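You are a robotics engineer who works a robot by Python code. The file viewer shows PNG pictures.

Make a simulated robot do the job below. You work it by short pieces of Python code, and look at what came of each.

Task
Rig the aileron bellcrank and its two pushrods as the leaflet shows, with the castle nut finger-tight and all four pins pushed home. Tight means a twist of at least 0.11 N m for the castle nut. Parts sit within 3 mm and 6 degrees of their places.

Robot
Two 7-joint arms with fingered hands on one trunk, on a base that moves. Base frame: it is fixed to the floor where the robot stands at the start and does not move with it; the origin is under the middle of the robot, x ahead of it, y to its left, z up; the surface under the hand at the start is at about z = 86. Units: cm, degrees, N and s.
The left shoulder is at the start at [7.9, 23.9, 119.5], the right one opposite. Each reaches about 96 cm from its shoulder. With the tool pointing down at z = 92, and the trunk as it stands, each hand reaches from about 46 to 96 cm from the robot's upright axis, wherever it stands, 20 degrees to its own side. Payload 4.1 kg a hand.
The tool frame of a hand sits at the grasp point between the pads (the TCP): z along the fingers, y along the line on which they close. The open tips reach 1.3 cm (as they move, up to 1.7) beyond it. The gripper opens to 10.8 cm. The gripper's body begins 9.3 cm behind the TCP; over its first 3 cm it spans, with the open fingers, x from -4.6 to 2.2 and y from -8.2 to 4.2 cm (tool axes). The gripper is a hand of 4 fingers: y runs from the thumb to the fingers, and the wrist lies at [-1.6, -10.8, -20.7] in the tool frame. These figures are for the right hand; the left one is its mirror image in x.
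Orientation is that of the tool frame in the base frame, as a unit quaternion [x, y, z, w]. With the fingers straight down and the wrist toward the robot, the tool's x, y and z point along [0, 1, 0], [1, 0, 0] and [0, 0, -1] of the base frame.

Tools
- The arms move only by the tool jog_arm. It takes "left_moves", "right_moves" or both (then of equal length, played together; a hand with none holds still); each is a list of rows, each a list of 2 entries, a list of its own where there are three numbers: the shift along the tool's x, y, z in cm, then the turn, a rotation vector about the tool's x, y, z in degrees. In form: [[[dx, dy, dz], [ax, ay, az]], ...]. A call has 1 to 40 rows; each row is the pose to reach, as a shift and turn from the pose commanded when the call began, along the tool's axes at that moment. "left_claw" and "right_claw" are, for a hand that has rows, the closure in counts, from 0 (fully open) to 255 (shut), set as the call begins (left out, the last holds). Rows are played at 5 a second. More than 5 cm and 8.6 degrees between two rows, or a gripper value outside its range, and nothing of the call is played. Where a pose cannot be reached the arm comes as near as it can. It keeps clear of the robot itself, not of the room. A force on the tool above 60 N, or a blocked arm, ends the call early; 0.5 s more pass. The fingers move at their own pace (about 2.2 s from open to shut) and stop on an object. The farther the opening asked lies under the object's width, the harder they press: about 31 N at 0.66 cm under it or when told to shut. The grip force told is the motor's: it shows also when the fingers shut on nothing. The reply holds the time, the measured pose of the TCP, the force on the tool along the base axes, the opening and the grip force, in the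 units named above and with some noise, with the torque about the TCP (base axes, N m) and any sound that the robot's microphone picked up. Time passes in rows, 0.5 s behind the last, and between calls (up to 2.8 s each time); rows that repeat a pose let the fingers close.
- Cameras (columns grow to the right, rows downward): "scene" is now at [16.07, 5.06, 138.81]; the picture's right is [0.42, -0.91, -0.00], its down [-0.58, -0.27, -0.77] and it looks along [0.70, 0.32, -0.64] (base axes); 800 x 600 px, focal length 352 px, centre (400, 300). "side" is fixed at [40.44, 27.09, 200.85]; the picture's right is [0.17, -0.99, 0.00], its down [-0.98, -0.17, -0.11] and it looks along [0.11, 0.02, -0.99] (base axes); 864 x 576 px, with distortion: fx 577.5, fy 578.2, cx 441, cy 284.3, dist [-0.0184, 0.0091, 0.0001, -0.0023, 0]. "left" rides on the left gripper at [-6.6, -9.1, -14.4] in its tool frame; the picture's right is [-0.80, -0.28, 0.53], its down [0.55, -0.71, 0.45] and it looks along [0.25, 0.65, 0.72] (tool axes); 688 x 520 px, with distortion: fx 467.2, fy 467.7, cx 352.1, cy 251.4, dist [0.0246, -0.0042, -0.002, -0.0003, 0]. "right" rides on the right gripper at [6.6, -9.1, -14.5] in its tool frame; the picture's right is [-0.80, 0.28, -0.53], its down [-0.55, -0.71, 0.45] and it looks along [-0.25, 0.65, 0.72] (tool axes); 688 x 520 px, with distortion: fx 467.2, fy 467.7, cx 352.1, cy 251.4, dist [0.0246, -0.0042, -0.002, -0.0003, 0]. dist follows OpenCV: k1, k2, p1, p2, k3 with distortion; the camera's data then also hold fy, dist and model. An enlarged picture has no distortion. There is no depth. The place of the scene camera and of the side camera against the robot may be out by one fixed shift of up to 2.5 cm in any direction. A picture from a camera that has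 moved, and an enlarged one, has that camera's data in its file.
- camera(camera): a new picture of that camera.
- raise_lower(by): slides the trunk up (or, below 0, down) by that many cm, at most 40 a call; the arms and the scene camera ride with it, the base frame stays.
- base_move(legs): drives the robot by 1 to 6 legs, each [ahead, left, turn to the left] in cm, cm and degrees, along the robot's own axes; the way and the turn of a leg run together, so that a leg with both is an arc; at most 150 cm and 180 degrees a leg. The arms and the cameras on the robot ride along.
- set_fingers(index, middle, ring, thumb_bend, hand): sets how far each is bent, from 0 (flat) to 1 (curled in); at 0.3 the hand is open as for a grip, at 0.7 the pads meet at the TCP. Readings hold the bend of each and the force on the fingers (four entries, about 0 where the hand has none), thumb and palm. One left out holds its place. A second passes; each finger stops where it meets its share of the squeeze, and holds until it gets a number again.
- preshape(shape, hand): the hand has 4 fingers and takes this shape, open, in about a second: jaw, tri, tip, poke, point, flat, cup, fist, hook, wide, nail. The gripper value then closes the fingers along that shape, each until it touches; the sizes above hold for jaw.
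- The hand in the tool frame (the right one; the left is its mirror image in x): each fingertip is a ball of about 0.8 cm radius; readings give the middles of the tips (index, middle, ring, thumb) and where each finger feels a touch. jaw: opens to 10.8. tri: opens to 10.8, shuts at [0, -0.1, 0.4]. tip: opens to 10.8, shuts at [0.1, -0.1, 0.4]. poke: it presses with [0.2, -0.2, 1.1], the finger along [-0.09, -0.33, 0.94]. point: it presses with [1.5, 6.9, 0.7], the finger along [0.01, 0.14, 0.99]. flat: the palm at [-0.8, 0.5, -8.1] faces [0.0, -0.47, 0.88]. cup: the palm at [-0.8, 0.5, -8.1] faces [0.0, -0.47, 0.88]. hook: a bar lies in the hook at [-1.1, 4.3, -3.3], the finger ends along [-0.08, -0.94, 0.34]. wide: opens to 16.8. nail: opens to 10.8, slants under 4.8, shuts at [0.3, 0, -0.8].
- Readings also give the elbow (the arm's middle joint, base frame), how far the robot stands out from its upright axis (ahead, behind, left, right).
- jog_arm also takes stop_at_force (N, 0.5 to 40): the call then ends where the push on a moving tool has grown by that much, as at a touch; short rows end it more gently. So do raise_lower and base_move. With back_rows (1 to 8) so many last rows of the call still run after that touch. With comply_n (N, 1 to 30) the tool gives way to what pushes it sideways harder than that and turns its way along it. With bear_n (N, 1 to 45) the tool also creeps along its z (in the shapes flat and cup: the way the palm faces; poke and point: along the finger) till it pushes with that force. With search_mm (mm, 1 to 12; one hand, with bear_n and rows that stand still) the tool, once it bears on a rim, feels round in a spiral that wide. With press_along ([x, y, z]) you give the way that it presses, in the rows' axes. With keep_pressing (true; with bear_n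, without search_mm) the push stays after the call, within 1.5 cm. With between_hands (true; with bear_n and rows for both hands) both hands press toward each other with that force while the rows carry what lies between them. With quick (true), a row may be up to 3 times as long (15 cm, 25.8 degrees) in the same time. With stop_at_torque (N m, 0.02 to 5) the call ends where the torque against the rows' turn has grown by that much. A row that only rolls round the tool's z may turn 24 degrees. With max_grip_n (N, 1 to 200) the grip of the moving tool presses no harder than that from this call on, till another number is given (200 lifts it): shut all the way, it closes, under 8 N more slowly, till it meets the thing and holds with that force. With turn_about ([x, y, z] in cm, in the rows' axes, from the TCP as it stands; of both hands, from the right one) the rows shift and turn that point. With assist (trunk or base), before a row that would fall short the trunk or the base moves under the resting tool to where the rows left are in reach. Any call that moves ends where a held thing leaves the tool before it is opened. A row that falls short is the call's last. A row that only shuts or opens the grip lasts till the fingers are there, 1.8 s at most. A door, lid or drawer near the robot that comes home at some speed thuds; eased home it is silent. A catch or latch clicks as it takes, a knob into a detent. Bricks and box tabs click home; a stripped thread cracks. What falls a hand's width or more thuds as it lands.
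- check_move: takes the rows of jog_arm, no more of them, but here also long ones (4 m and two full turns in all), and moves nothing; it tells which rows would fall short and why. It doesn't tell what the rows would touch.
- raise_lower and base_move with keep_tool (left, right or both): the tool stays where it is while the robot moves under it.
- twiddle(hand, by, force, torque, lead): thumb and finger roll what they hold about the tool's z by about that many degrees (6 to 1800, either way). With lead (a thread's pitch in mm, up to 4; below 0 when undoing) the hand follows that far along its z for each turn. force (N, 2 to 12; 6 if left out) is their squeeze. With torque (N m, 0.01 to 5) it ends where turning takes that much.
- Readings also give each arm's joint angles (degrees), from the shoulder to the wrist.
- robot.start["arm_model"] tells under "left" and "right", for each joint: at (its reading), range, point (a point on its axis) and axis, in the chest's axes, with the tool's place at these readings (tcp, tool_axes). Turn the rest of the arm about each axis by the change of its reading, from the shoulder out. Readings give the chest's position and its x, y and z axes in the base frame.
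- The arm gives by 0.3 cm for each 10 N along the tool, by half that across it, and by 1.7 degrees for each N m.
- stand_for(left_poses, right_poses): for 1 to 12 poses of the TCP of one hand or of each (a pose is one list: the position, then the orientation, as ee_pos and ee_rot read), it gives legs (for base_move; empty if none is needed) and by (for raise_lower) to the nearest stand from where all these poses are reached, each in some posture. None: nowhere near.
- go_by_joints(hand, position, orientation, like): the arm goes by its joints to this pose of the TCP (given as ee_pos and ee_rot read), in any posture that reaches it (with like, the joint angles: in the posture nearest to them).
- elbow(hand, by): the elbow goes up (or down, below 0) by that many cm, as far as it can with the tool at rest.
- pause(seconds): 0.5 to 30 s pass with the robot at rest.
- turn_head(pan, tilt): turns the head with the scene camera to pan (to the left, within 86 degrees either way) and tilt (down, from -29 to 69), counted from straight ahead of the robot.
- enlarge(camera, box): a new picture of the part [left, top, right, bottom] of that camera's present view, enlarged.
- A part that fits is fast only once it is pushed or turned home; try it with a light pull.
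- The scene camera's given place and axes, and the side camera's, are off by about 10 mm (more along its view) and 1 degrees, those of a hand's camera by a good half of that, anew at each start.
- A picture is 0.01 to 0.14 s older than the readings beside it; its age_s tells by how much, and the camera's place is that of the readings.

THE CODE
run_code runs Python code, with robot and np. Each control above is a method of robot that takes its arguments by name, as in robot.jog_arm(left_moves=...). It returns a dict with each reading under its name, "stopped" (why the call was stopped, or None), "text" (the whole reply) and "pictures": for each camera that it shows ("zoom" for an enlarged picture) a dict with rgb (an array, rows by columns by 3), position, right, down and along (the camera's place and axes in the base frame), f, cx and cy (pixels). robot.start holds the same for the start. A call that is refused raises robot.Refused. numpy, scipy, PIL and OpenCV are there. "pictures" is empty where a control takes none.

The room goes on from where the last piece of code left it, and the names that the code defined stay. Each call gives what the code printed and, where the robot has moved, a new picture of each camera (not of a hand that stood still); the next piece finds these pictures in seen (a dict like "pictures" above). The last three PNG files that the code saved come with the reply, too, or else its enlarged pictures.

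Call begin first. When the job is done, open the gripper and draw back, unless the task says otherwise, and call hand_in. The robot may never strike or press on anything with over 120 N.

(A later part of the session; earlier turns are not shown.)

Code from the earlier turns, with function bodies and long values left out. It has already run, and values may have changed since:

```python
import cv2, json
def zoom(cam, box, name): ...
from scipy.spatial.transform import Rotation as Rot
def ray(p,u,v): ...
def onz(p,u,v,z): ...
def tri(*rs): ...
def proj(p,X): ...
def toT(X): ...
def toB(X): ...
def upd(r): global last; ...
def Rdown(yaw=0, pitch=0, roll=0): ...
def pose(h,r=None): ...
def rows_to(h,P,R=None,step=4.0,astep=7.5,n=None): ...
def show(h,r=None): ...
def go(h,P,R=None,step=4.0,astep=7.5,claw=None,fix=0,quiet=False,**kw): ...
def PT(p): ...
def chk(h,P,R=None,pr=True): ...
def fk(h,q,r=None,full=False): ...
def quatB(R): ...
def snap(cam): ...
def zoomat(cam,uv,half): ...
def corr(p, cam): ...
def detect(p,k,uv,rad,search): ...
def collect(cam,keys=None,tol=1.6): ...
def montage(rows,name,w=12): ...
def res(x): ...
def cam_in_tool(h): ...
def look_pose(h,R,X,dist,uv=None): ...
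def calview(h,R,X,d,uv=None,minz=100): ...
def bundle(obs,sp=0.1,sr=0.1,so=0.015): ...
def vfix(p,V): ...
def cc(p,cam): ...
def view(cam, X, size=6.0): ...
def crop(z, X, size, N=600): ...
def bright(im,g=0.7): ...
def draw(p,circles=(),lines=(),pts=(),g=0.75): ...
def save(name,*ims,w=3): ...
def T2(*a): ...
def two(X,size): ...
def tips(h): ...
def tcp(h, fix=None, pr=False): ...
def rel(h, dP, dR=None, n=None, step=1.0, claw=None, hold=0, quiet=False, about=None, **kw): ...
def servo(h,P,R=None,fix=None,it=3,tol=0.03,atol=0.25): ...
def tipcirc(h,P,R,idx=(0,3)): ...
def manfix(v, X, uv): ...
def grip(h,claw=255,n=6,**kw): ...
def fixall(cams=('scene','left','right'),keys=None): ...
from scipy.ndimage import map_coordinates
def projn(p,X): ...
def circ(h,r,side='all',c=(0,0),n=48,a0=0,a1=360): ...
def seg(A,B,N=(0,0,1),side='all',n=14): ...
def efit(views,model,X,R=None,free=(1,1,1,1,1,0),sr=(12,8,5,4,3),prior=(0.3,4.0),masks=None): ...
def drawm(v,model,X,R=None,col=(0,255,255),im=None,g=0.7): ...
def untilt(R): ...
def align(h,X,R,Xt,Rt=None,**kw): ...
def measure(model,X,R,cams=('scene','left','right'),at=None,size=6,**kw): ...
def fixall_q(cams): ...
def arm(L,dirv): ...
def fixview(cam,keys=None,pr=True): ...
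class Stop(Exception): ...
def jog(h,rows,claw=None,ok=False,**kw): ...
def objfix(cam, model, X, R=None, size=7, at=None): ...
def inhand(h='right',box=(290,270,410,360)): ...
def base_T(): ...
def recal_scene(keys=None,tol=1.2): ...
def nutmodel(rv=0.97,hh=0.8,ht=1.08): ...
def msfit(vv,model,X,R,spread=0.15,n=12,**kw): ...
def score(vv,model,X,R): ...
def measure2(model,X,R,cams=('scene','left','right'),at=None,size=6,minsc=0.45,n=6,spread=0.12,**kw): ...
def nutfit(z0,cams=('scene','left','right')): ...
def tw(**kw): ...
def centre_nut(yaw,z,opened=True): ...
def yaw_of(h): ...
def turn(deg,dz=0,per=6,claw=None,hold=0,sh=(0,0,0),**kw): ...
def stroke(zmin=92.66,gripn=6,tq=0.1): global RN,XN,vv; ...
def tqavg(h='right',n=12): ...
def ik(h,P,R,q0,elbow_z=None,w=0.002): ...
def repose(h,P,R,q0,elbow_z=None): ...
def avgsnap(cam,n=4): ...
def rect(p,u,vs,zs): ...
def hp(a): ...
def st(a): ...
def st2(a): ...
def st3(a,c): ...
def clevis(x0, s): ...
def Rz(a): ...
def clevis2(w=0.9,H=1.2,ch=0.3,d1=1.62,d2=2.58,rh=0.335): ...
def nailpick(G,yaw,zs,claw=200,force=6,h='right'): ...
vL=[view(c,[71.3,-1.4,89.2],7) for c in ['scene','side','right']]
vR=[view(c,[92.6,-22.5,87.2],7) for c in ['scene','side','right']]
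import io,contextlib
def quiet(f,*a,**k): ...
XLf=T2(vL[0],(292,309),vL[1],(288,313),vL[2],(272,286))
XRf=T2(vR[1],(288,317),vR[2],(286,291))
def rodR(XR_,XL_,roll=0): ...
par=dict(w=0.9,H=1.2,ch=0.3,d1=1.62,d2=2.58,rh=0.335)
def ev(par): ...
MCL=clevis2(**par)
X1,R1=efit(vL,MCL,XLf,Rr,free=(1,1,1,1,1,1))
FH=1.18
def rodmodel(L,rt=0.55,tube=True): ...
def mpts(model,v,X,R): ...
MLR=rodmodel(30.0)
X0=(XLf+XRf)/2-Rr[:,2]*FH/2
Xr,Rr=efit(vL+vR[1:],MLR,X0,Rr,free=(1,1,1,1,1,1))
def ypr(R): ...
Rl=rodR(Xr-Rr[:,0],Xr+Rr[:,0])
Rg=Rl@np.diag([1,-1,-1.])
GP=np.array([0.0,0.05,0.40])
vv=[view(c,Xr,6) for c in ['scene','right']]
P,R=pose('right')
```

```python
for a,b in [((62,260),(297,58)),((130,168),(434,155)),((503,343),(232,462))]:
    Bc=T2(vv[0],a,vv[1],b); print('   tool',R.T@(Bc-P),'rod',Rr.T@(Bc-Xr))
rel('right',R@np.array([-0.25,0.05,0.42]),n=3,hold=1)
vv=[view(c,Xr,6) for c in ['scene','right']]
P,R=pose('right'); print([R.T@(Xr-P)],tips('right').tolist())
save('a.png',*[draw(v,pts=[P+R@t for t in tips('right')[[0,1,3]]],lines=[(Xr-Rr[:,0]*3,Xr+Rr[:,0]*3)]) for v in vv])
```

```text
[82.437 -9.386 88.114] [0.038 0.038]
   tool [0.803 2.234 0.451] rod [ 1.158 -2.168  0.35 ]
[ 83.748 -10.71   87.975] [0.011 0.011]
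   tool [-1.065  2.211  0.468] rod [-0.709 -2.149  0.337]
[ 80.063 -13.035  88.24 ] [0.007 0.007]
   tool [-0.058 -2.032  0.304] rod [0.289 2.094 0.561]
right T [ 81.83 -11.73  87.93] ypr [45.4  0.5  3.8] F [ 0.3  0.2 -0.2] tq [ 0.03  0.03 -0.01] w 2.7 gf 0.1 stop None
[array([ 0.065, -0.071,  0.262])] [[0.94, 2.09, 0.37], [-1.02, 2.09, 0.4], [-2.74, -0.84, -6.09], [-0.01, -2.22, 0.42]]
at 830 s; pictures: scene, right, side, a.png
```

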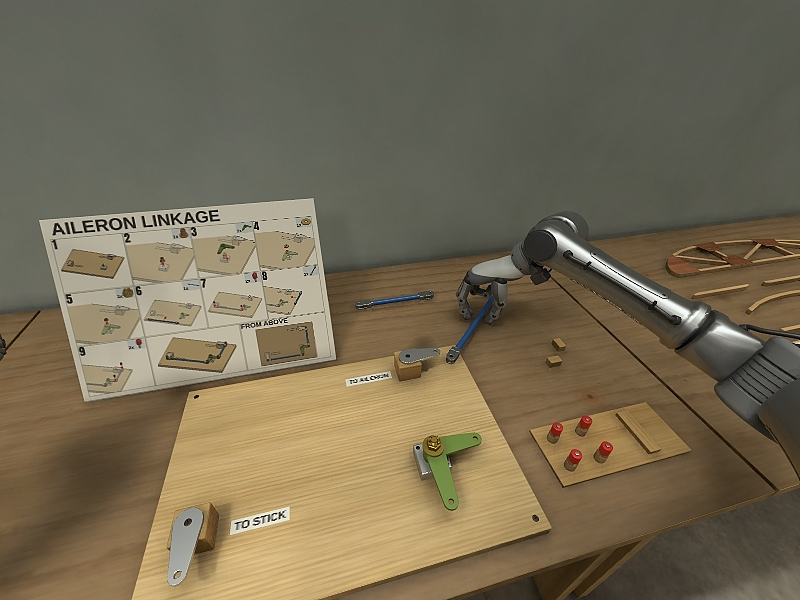

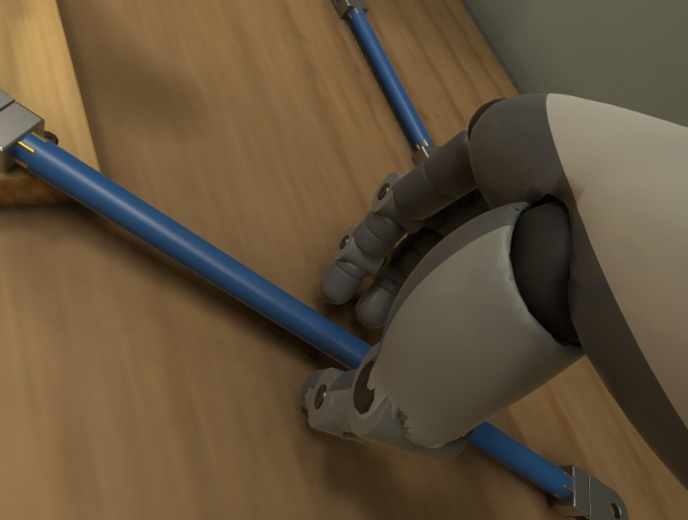

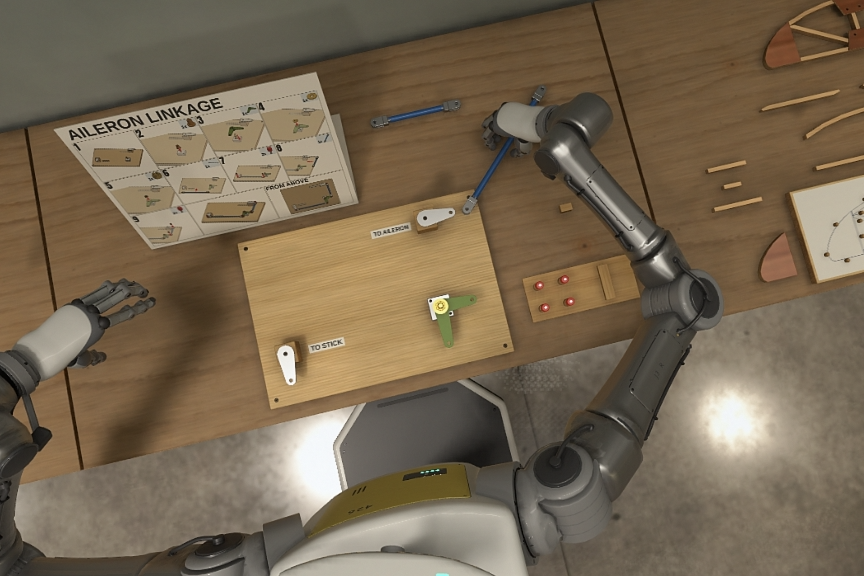

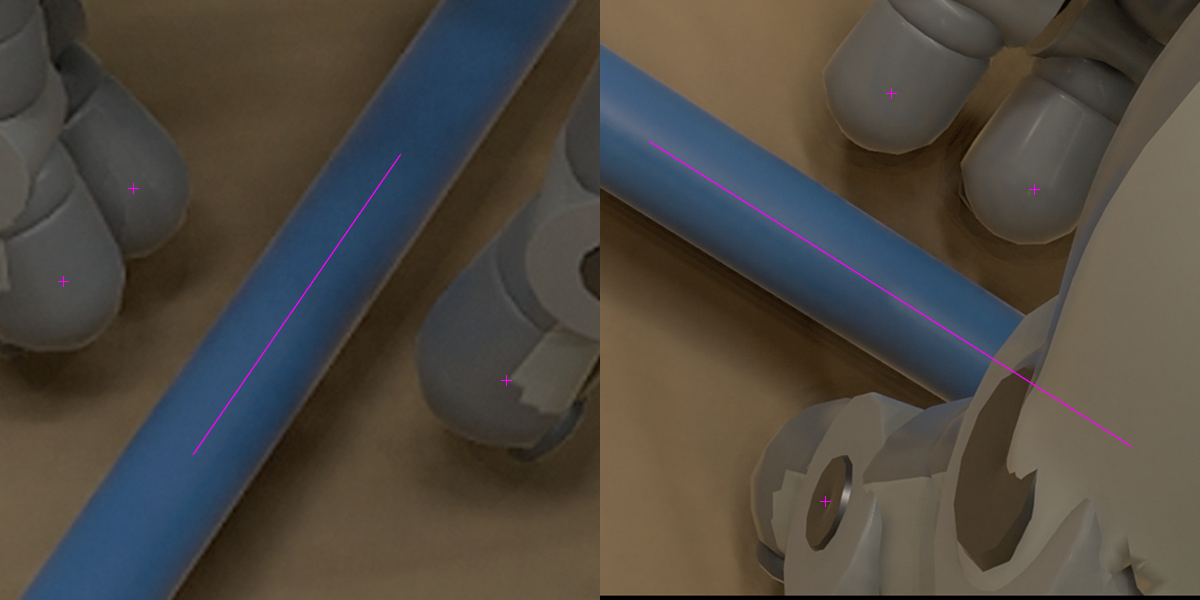

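```python
for a,b in [((55,282),(292,84)),((123,189),(430,177)),((497,364),(228,480))]:
    Bc=T2(vv[0],a,vv[1],b); print('   tool',R.T@(Bc-P),'rod',Rr.T@(Bc-Xr))
rel('right',R@np.array([0.03,-0.06,-0.07]),n=1,hold=1)
P,R=pose('right'); print([R.T@(Xr-P)])
grip('right',255,8,max_grip_n=12); print(tips('right').tolist())
v1=[view(c,Xr,6) for c in ['scene','right']]
r=rel('right',[0,0,1.0],n=4,hold=2); print(r['right_finger forces'],tips('right')[[0,1,3]].tolist())
v2=[view(c,Xr+[0,0,1],6) for c in ['scene','right']]
save('a.png',*v1,*v2,w=2)
```

```text
[82.622 -9.47  87.62 ] [0.017 0.017]
   tool [0.995 2.168 0.359] rod [ 0.935 -2.235 -0.131]
[ 83.965 -10.799  87.492] [0.01 0.01]
   tool [-0.899  2.165  0.362] rod [-0.959 -2.236 -0.131]
[ 80.218 -13.139  87.787] [0.009 0.009]
   tool [ 0.144 -2.134  0.17 ] rod [0.076 2.062 0.121]
right T [ 81.87 -11.88  88.15] ypr [45.4  0.5  3.8] F [ 0.3 -0.9  0.1] tq [ 0.01 -0.02 -0.01] w 2.7 gf 0.0 stop None
[array([0.187, 0.007, 0.49 ])]
right T [ 81.86 -11.83  88.2 ] ypr [45.5  0.5  3.8] F [-0.1 -0.4  0.9] tq [ 0.01 -0.03  0.04] w 0.57 gf 12.1 stop None
   tips [[0.85, 1.01, 0.44], [-0.08, -1.31, 0.21]] [4.0, 7.3, 0.0, 0.0, 12.0, 0.1]
[[0.85, 1.01, 0.44], [-0.91, 0.87, 0.41], [-2.68, -0.48, -7.09], [-0.08, -1.31, 0.21]]
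right T [ 81.74 -11.94  89.12] ypr [45.4  0.5  3.8] F [ 0.3 -0.1 -0.7] tq [-0.01  0.03 -0.02] w 0.55 gf 11.7 stop None
[4.7, 6.9, 0.0, 0.1, 11.5, 0.0] [[1.02, 0.98, 0.42], [-0.94, 0.89, 0.43], [-0.08, -1.31, 0.21]]
at 835 s; pictures: scene, right, side, a.png
```

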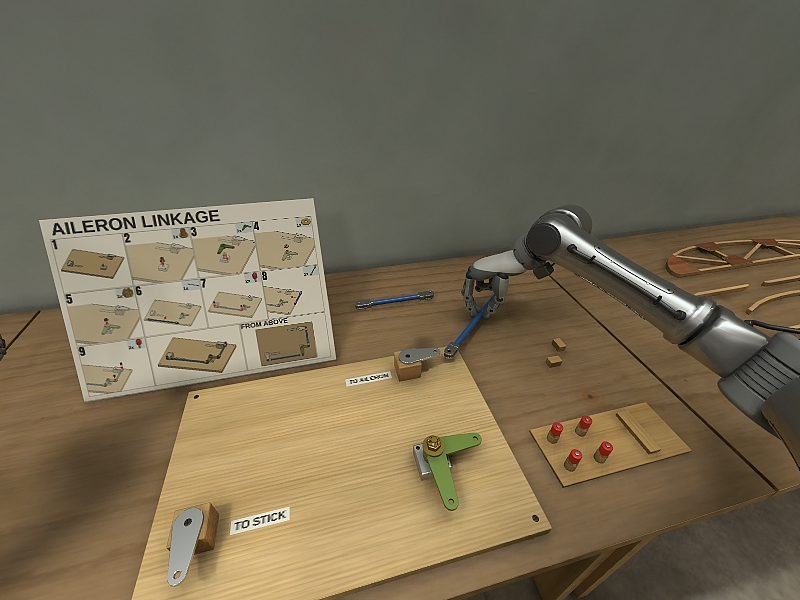

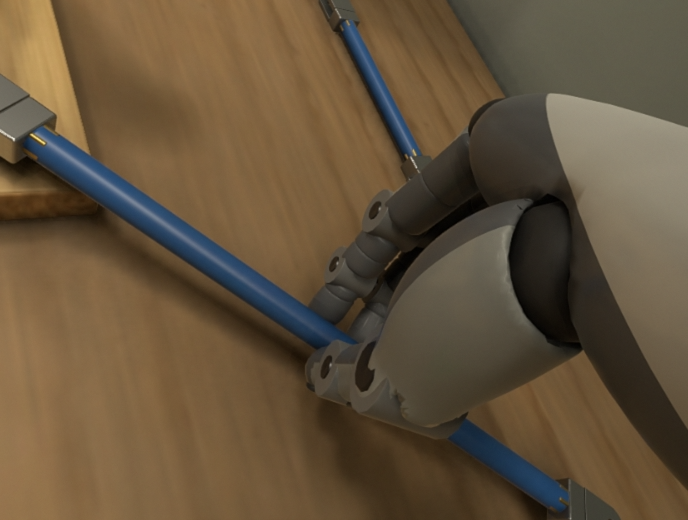

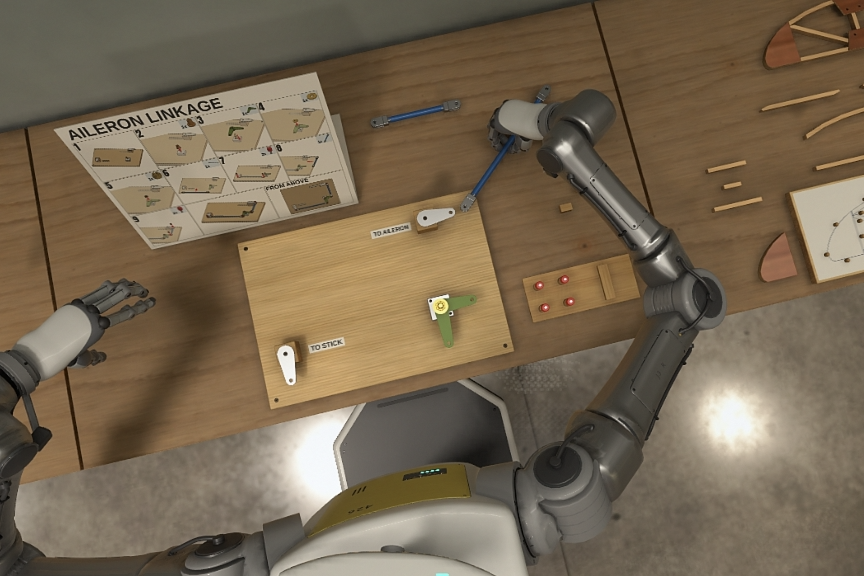

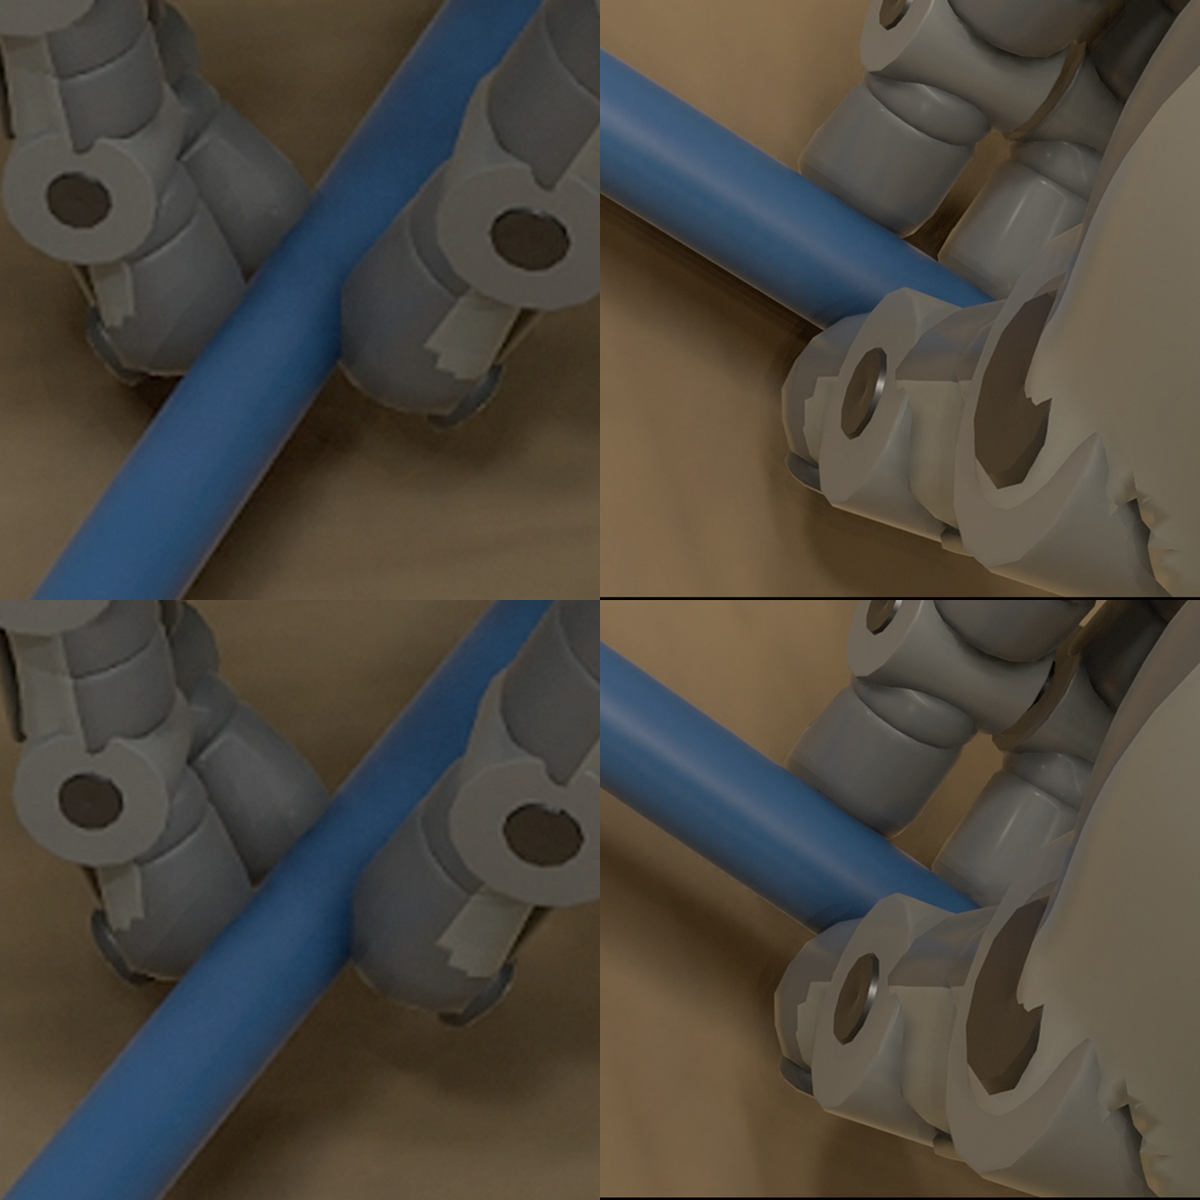

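```python
def score(vv,model,X,R):
    out=[]
    for v in vv:
        if '_g' not in v:
            im=cv2.GaussianBlur(np.log(v['rgb'].astype(np.float32)+12),(0,0),1.5)
            v['_g']=(cv2.Sobel(im,cv2.CV_32F,1,0)/8,cv2.Sobel(im,cv2.CV_32F,0,1)/8)
        gx,gy=v['_g']; P,T=mpts(model,v,X,R); u=projn(v,X+P@R.T); t=projn(v,X+(P+.01*T)@R.T)-u; t/=np.linalg.norm(t,axis=1)[:,None]+1e-9
        H,W=gx.shape[:2]; i=np.clip(u[:,1].astype(int),0,H-1); j=np.clip(u[:,0].astype(int),0,W-1)
        ok=(u[:,0]>3)&(u[:,0]<W-3)&(u[:,1]>3)&(u[:,1]<H-6)&(v['rgb'][i,j].sum(1)>0)
        g=np.linalg.norm(-gx[i,j]*t[:,1:2]+gy[i,j]*t[:,0:1],axis=1); out.append(float(np.mean(np.minimum(g/0.04,1)[ok])) if ok.sum()>5 else 0.)
    return out
rel('right',[1.5,-2,0.8],step=0.5,hold=1)
P,R=pose('right')
Xg=P+R@np.array([0.1,0,0.35]); Rg=Rz(-2.5)@Rr
def ends(X,R,L=30): return X+R[:,0]*(L/2-1),X-R[:,0]*(L/2-1)
eL,eR=ends(Xg,Rg)
vv=[view(c,eL,8) for c in ['scene','side','right']]+[view(c,eR,8) for c in ['side','right']]
Xr,Rr=efit(vv,MLR,Xg,Rg,free=(1,1,1,1,1,1),sr=(40,25,15,8,5,3),prior=(0.5,5)); print(ypr(Rr),score(vv,MLR,Xr,Rr))
save('b.png',*[drawm(v,MLR,Xr,Rr) for v in vv])
```

```text
right T [ 83.03 -13.95  90.1 ] ypr [45.4  0.5  3.8] F [ 0.5 -0.  -0.3] tq [-0.01  0.02 -0.02] w 0.6 gf 12.1 stop None
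fit [ 83.092 -13.913  89.39 ] rot [  4.16   0.22 131.71] inl 352 / 458
[131.71  -2.94   1.51] [0.9756735893826396, 0.9007321844234696, 0.8284619029765559, 0.8752194712173659, 0.7996647295998716]
at 837 s; pictures: scene, right, side, b.png
```

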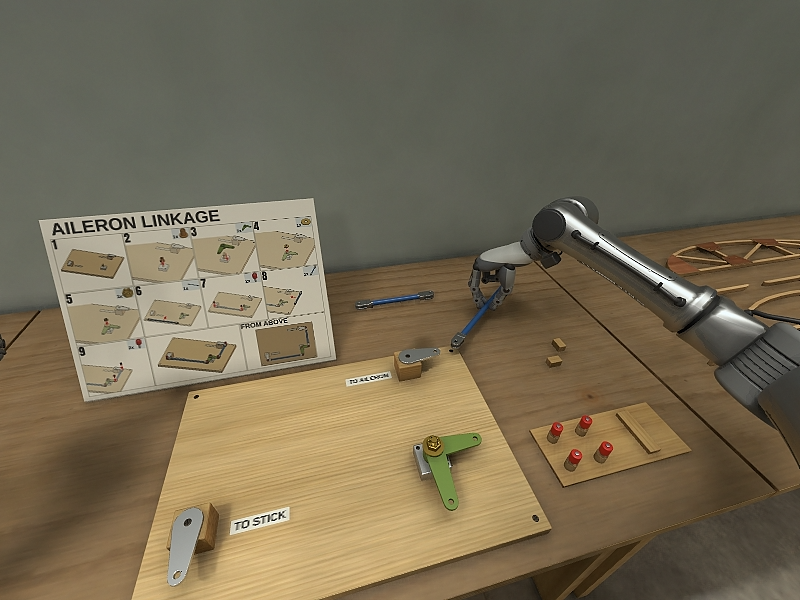

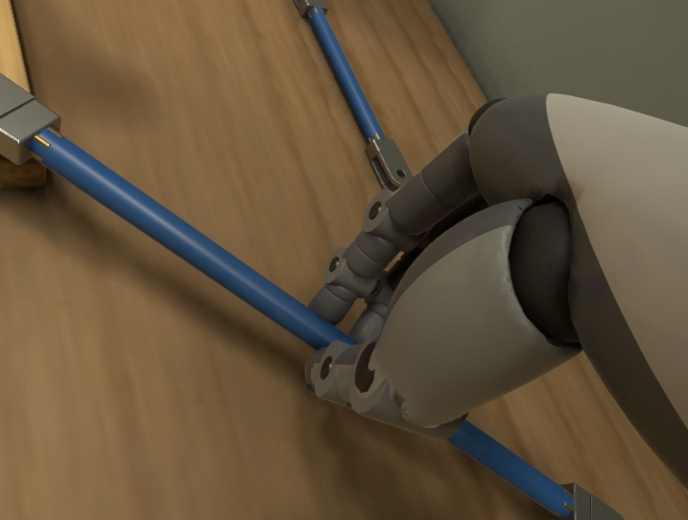

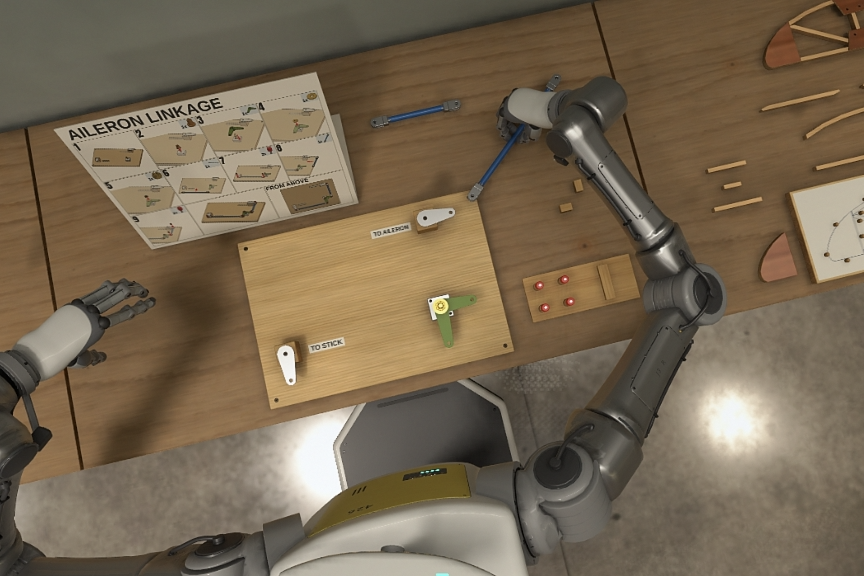

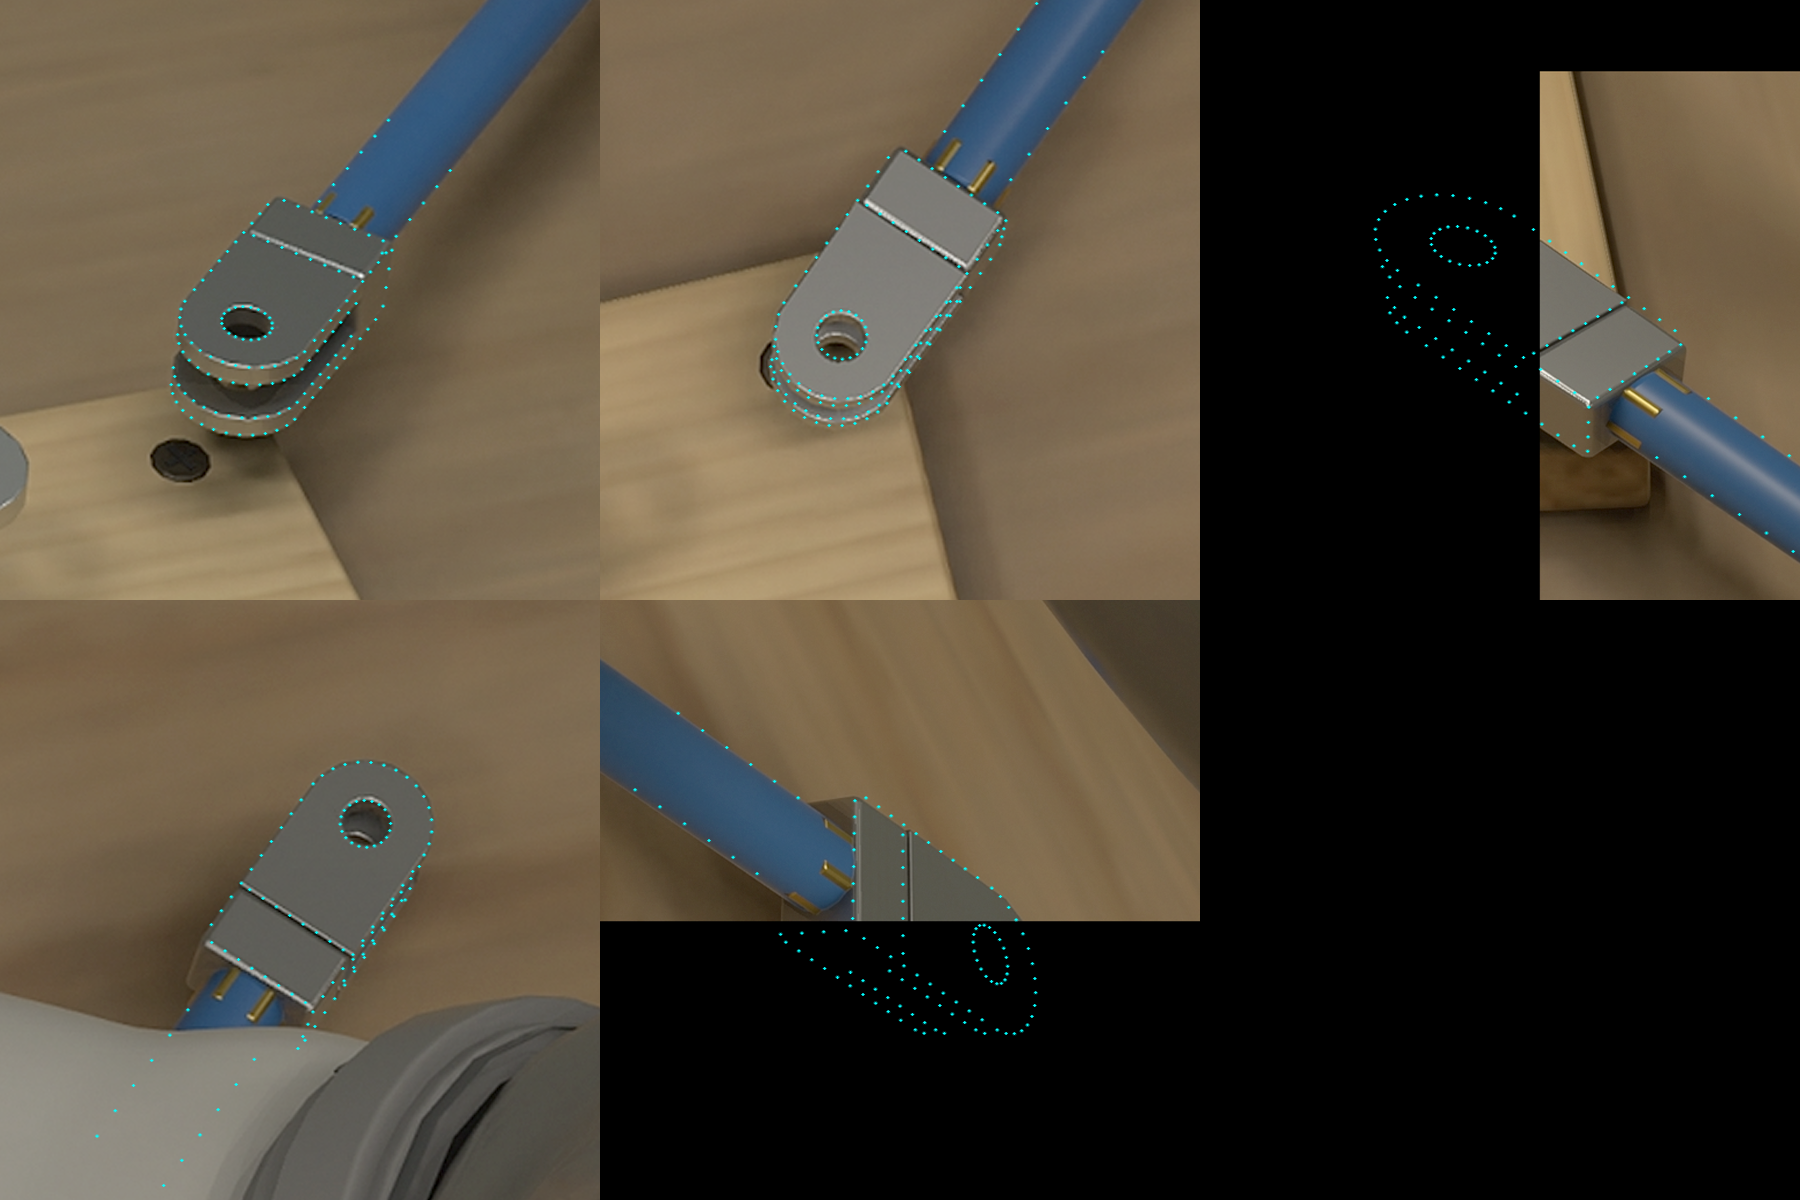

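```python
def tubeline(h='right'):
    # the tube's centre row at three picture columns, in the raw hand picture
    im=robot.camera(camera=h)['pictures'][h]['rgb'].astype(float); b=np.clip((im[...,2]-im[...,0])/(im.sum(2)/3+10)-0.05,0,0.3)
    out=[]
    for c in (70,180,280,520):
        w=b[:,c-6:c+6].sum(1); 
        j=w.argmax() if c>400 else (int(70+c*0.75)+np.argmax(w[int(70+c*0.75):int(70+c*0.75)+90])); lo=max(0,j-40); ww=w[lo:j+40]; out.append(round(float((ww*np.arange(lo,lo+len(ww))).sum()/ww.sum()),1))
    return out
print(tubeline())
for k in range(2):
    r=upd(robot.pause(seconds=3)); print(tubeline(),r['right_finger forces'],r['right_grip_width'])
P,R=pose('right'); print(R.T@(Xr-P)); Pc,Rc=tcp('right'); print(Rc.T@(Xr-Pc))
```

```text
[160.5, 236.4, 305.9, 473.1]
[160.9, 236.8, 306.0, 472.9] [4.7, 6.5, 0.0, 0.0, 11.5, 0.0] 0.6
[161.3, 237.2, 306.2, 472.8] [4.7, 6.5, 0.0, 0.0, 11.3, 0.0] 0.6
[-0.064  0.076  0.697]
[-0.006  0.039  0.608]
at 843 s; pictures: scene, side
```

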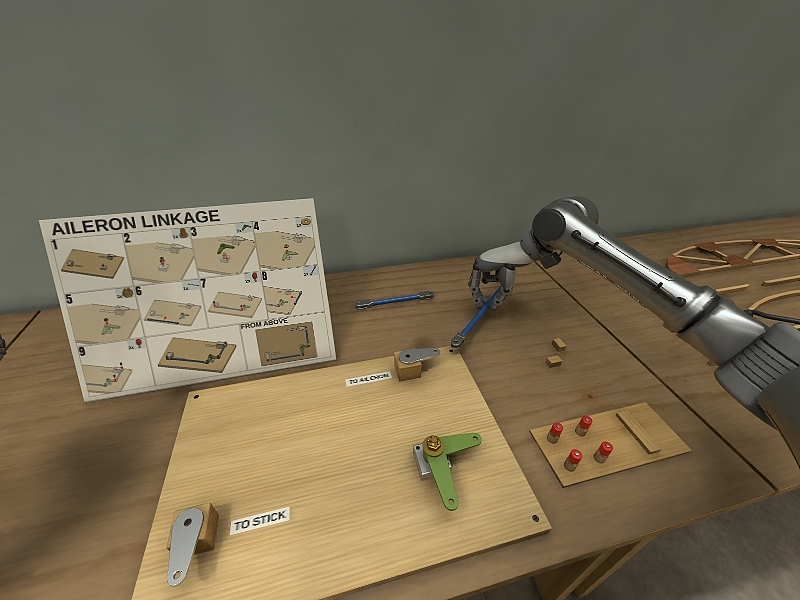

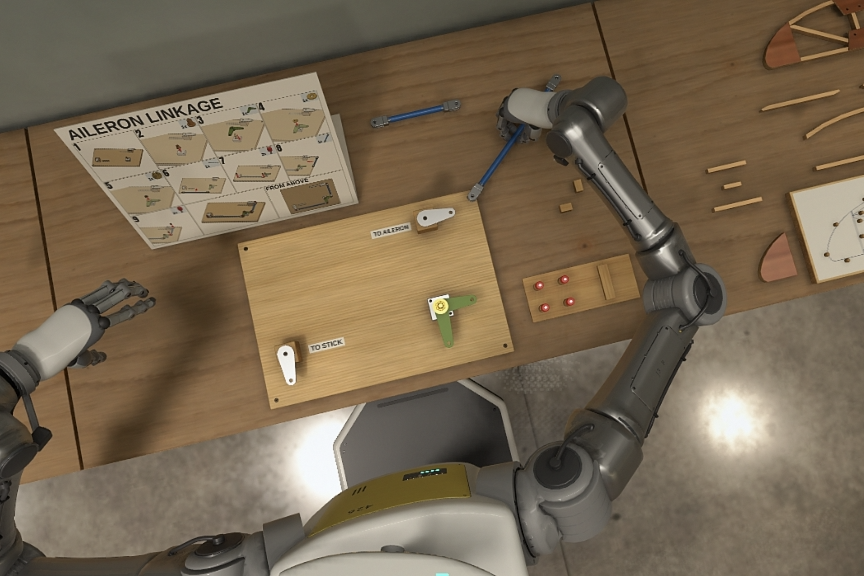

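```python
for h in ['right']: print([ (j['range']) for j in robot.start['arm_model'][h]['joints']] if 'joints' in robot.start['arm_model'][h] else robot.start['arm_model'][h])
b0=base_T()[0]
for b in [(0,20),(-4,28),(-4,36)]:
    D=np.r_[np.array(b)-b0,0]
    for u in (43,46.6):
        q,e=ik('right',np.array([u,23.2,92])-D,Rdown(3.5),np.array([60,55,-45,120,80,-70,15.]),115); print(b,u,q.round(0),round(e,2))
    r=chk('right',np.array([43,23.2,92])-D,Rdown(3.5))
```

```text
{'at': [95.1, 44.69, -48.46, 102.47, -108.98, 105.74, -109.15], 'range': [[-66.0, 170.0], [-23.0, 147.0], [-147.0, 147.0], [2.0, 144.0], [-164.0, 164.0], [-115.0, 115.0], [-172.0, 172.0]], 'point': [[6.56, -16.74, 0.03], [8.72, -23.41, 2.29], [18.86, -28.21, 4.75], [43.41, -36.78, 11.97], [47.24, -27.9, 17.27], [44.28, -5.36, 22.72], [47.61, -5.35, 18.35]], 'axis': [[-0.0011, -0.9558, 0.2941], [0.0923, -0.2929, -0.9517], [0.8827, -0.4182, 0.2144], [-0.3747, -0.3509, 0.8582], [0.0864, 0.9084, 0.4091], [-0.7511, 0.3291, -0.5723], [0.6065, 0.0018, -0.7951]], 'slides': [False, False, False, False, False, False, False], 'tcp': [55.22, -3.69, 2.09], 'tool_axes': [[-0.0002, 1.0, 0.0021], [1.0, 0.0002, 0.0059], [0.0059, 0.0021, -1.0]]}
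(0, 20) 43 [  76.   28.  -88.  141.   39. -107.  121.] 0.07
(0, 20) 46.6 [  79.   31.  -89.  137.   40. -100.  118.] 0.0
every row is in reach
right fingertips at the last pose, as now bent (base frame): [[43.7, 46.7, 91.4], [44.4, 44.9, 91.4], [44.0, 42.8, 98.9], [42.0, 44.8, 91.5]]
(-4, 28) 43 [  53.   35.  -67.  141.   28. -112.   92.] 0.52
(-4, 28) 46.6 [ 74.  45. -86. 139.  36. -93. 107.] 0.0
every row is in reach
right fingertips at the last pose, as now bent (base frame): [[50.6, 41.0, 91.4], [51.3, 39.1, 91.4], [50.8, 37.1, 98.9], [48.8, 39.1, 91.5]]
(-4, 36) 43 [  33.   34.  -46.  141.   20. -112.   66.] 2.31
(-4, 36) 46.6 [  43.   45.  -55.  141.   28. -104.   79.] 0.37
right hand would fall short: row 4 (row 4: joint 4, 6 at its end (1 is at the shoulder); short by 1.5 cm and 2.0 degrees; another posture of the arm reaches the last pose; with assist the robot looks for a place from which the rows are in reach)
right fingertips at the last pose, as now bent (base frame): [[53.7, 33.6, 91.4], [54.5, 31.8, 91.4], [54.0, 29.7, 98.9], [52.0, 31.8, 91.5]]
at 843 s; pictures: scene, side
```

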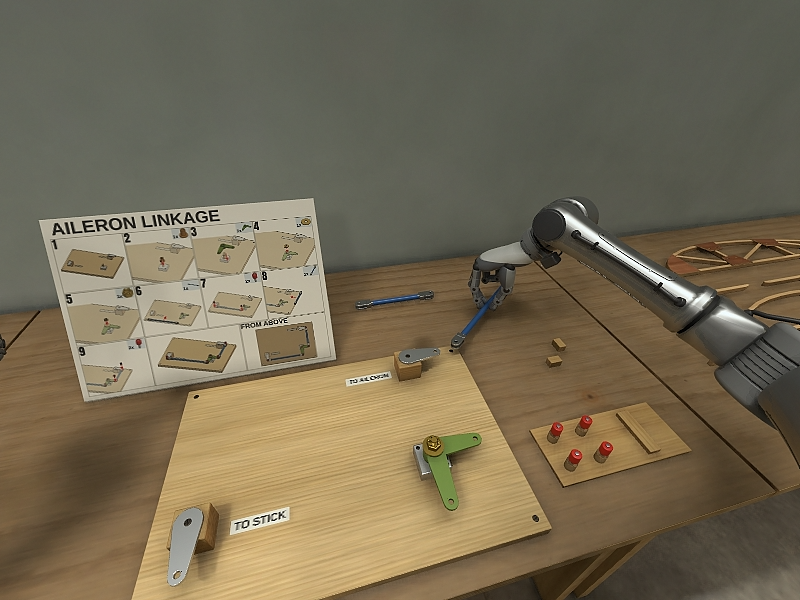

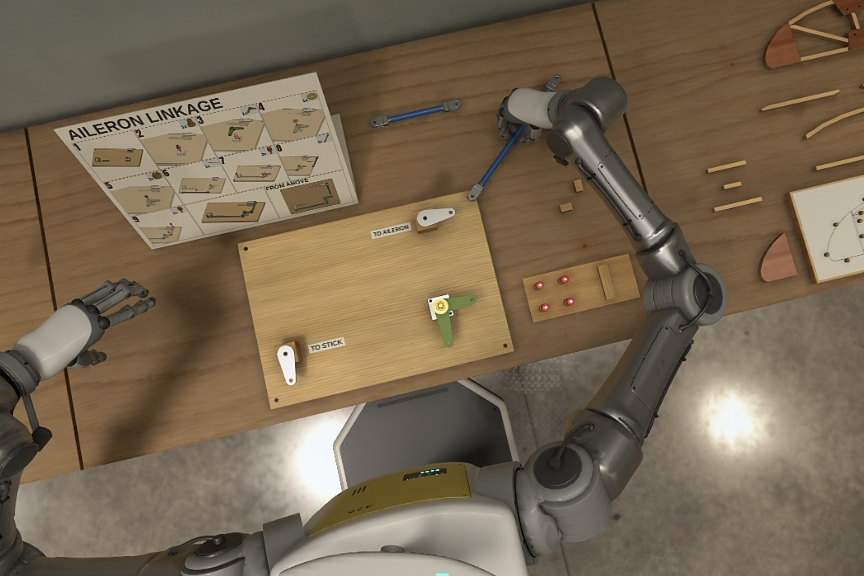

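```python
Rt=Rot.from_euler('ZYX',[135.3,-3.87,0],degrees=True).as_matrix()
align('right',Xr,Rr,[81.72,-11.72,88.6],Rt,step=0.6)
r=rel('right',[0,0,-1.3],step=0.15,stop_at_force=2.0)
grip('right',200,3)
Xg=np.array([81.72,-11.72,87.67]); eL,eR=ends(Xg,Rt)
vv=[view(c,eL,8) for c in ['scene','side','right']]+[view(c,eR,8) for c in ['side','right']]
Xr,Rr=efit(vv[:2]+vv[3:4],MLR,Xg,Rt,free=(1,1,1,1,1,1),sr=(25,15,8,5,3),prior=(0.1,2)); print(ypr(Rr),score(vv,MLR,Xr,Rr))
save('b.png',*[drawm(v,MLR,Xr,Rr) for v in vv])
v2=[view(c,Xr,6) for c in ['scene','right']]
P,R=pose('right'); print([R.T@(Xr-P)],tips('right').tolist())
save('a.png',*[draw(v,pts=[P+R@t for t in tips('right')[[0,1,3]]],lines=[(Xr-Rr[:,0]*3,Xr+Rr[:,0]*3)]) for v in v2])
```

```text
right T [ 81.82 -11.76  89.25] ypr [48.8 -1.3  4.6] F [ 0.4  0.2 -0.8] tq [ 0.03 -0.05  0.01] w 0.65 gf 11.7 stop None
right T [ 81.97 -11.88  88.26] ypr [48.8 -1.1  4.8] F [ 0.5 -0.3 -0.3] tq [-0.02 -0.04  0.  ] w 0.67 gf 12.3 stop stopped in row 9 (right hand): the force on the tool changed by as much as was asked; the commanded pose now lies on the row's line, as far along as the tool got
right T [ 81.96 -11.88  88.27] ypr [48.8 -1.1  4.8] F [-0.1 -0.   0.1] tq [-0.03 -0.04  0.  ] w 2.28 gf 0.0 stop None
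   tips [[0.87, 1.96, 0.42], [-0.05, -1.99, 0.35]] [0.0, 0.1, 0.0, 0.1, 0.0, 0.0]
fit [ 81.971 -11.667  87.607] rot [  5.1   -1.   134.53] inl 251 / 331
[134.57  -4.     0.82] [0.9226151944899786, 0.9626041512563597, 0.3580937722993664, 0.3681198260989239, 0.3646909182401928]
[array([0.073, 0.158, 0.674])] [[0.87, 1.96, 0.42], [-1.02, 1.93, 0.34], [-2.7, -0.74, -5.97], [-0.05, -1.99, 0.35]]
at 849 s; pictures: scene, right, side, b.png, a.png
```

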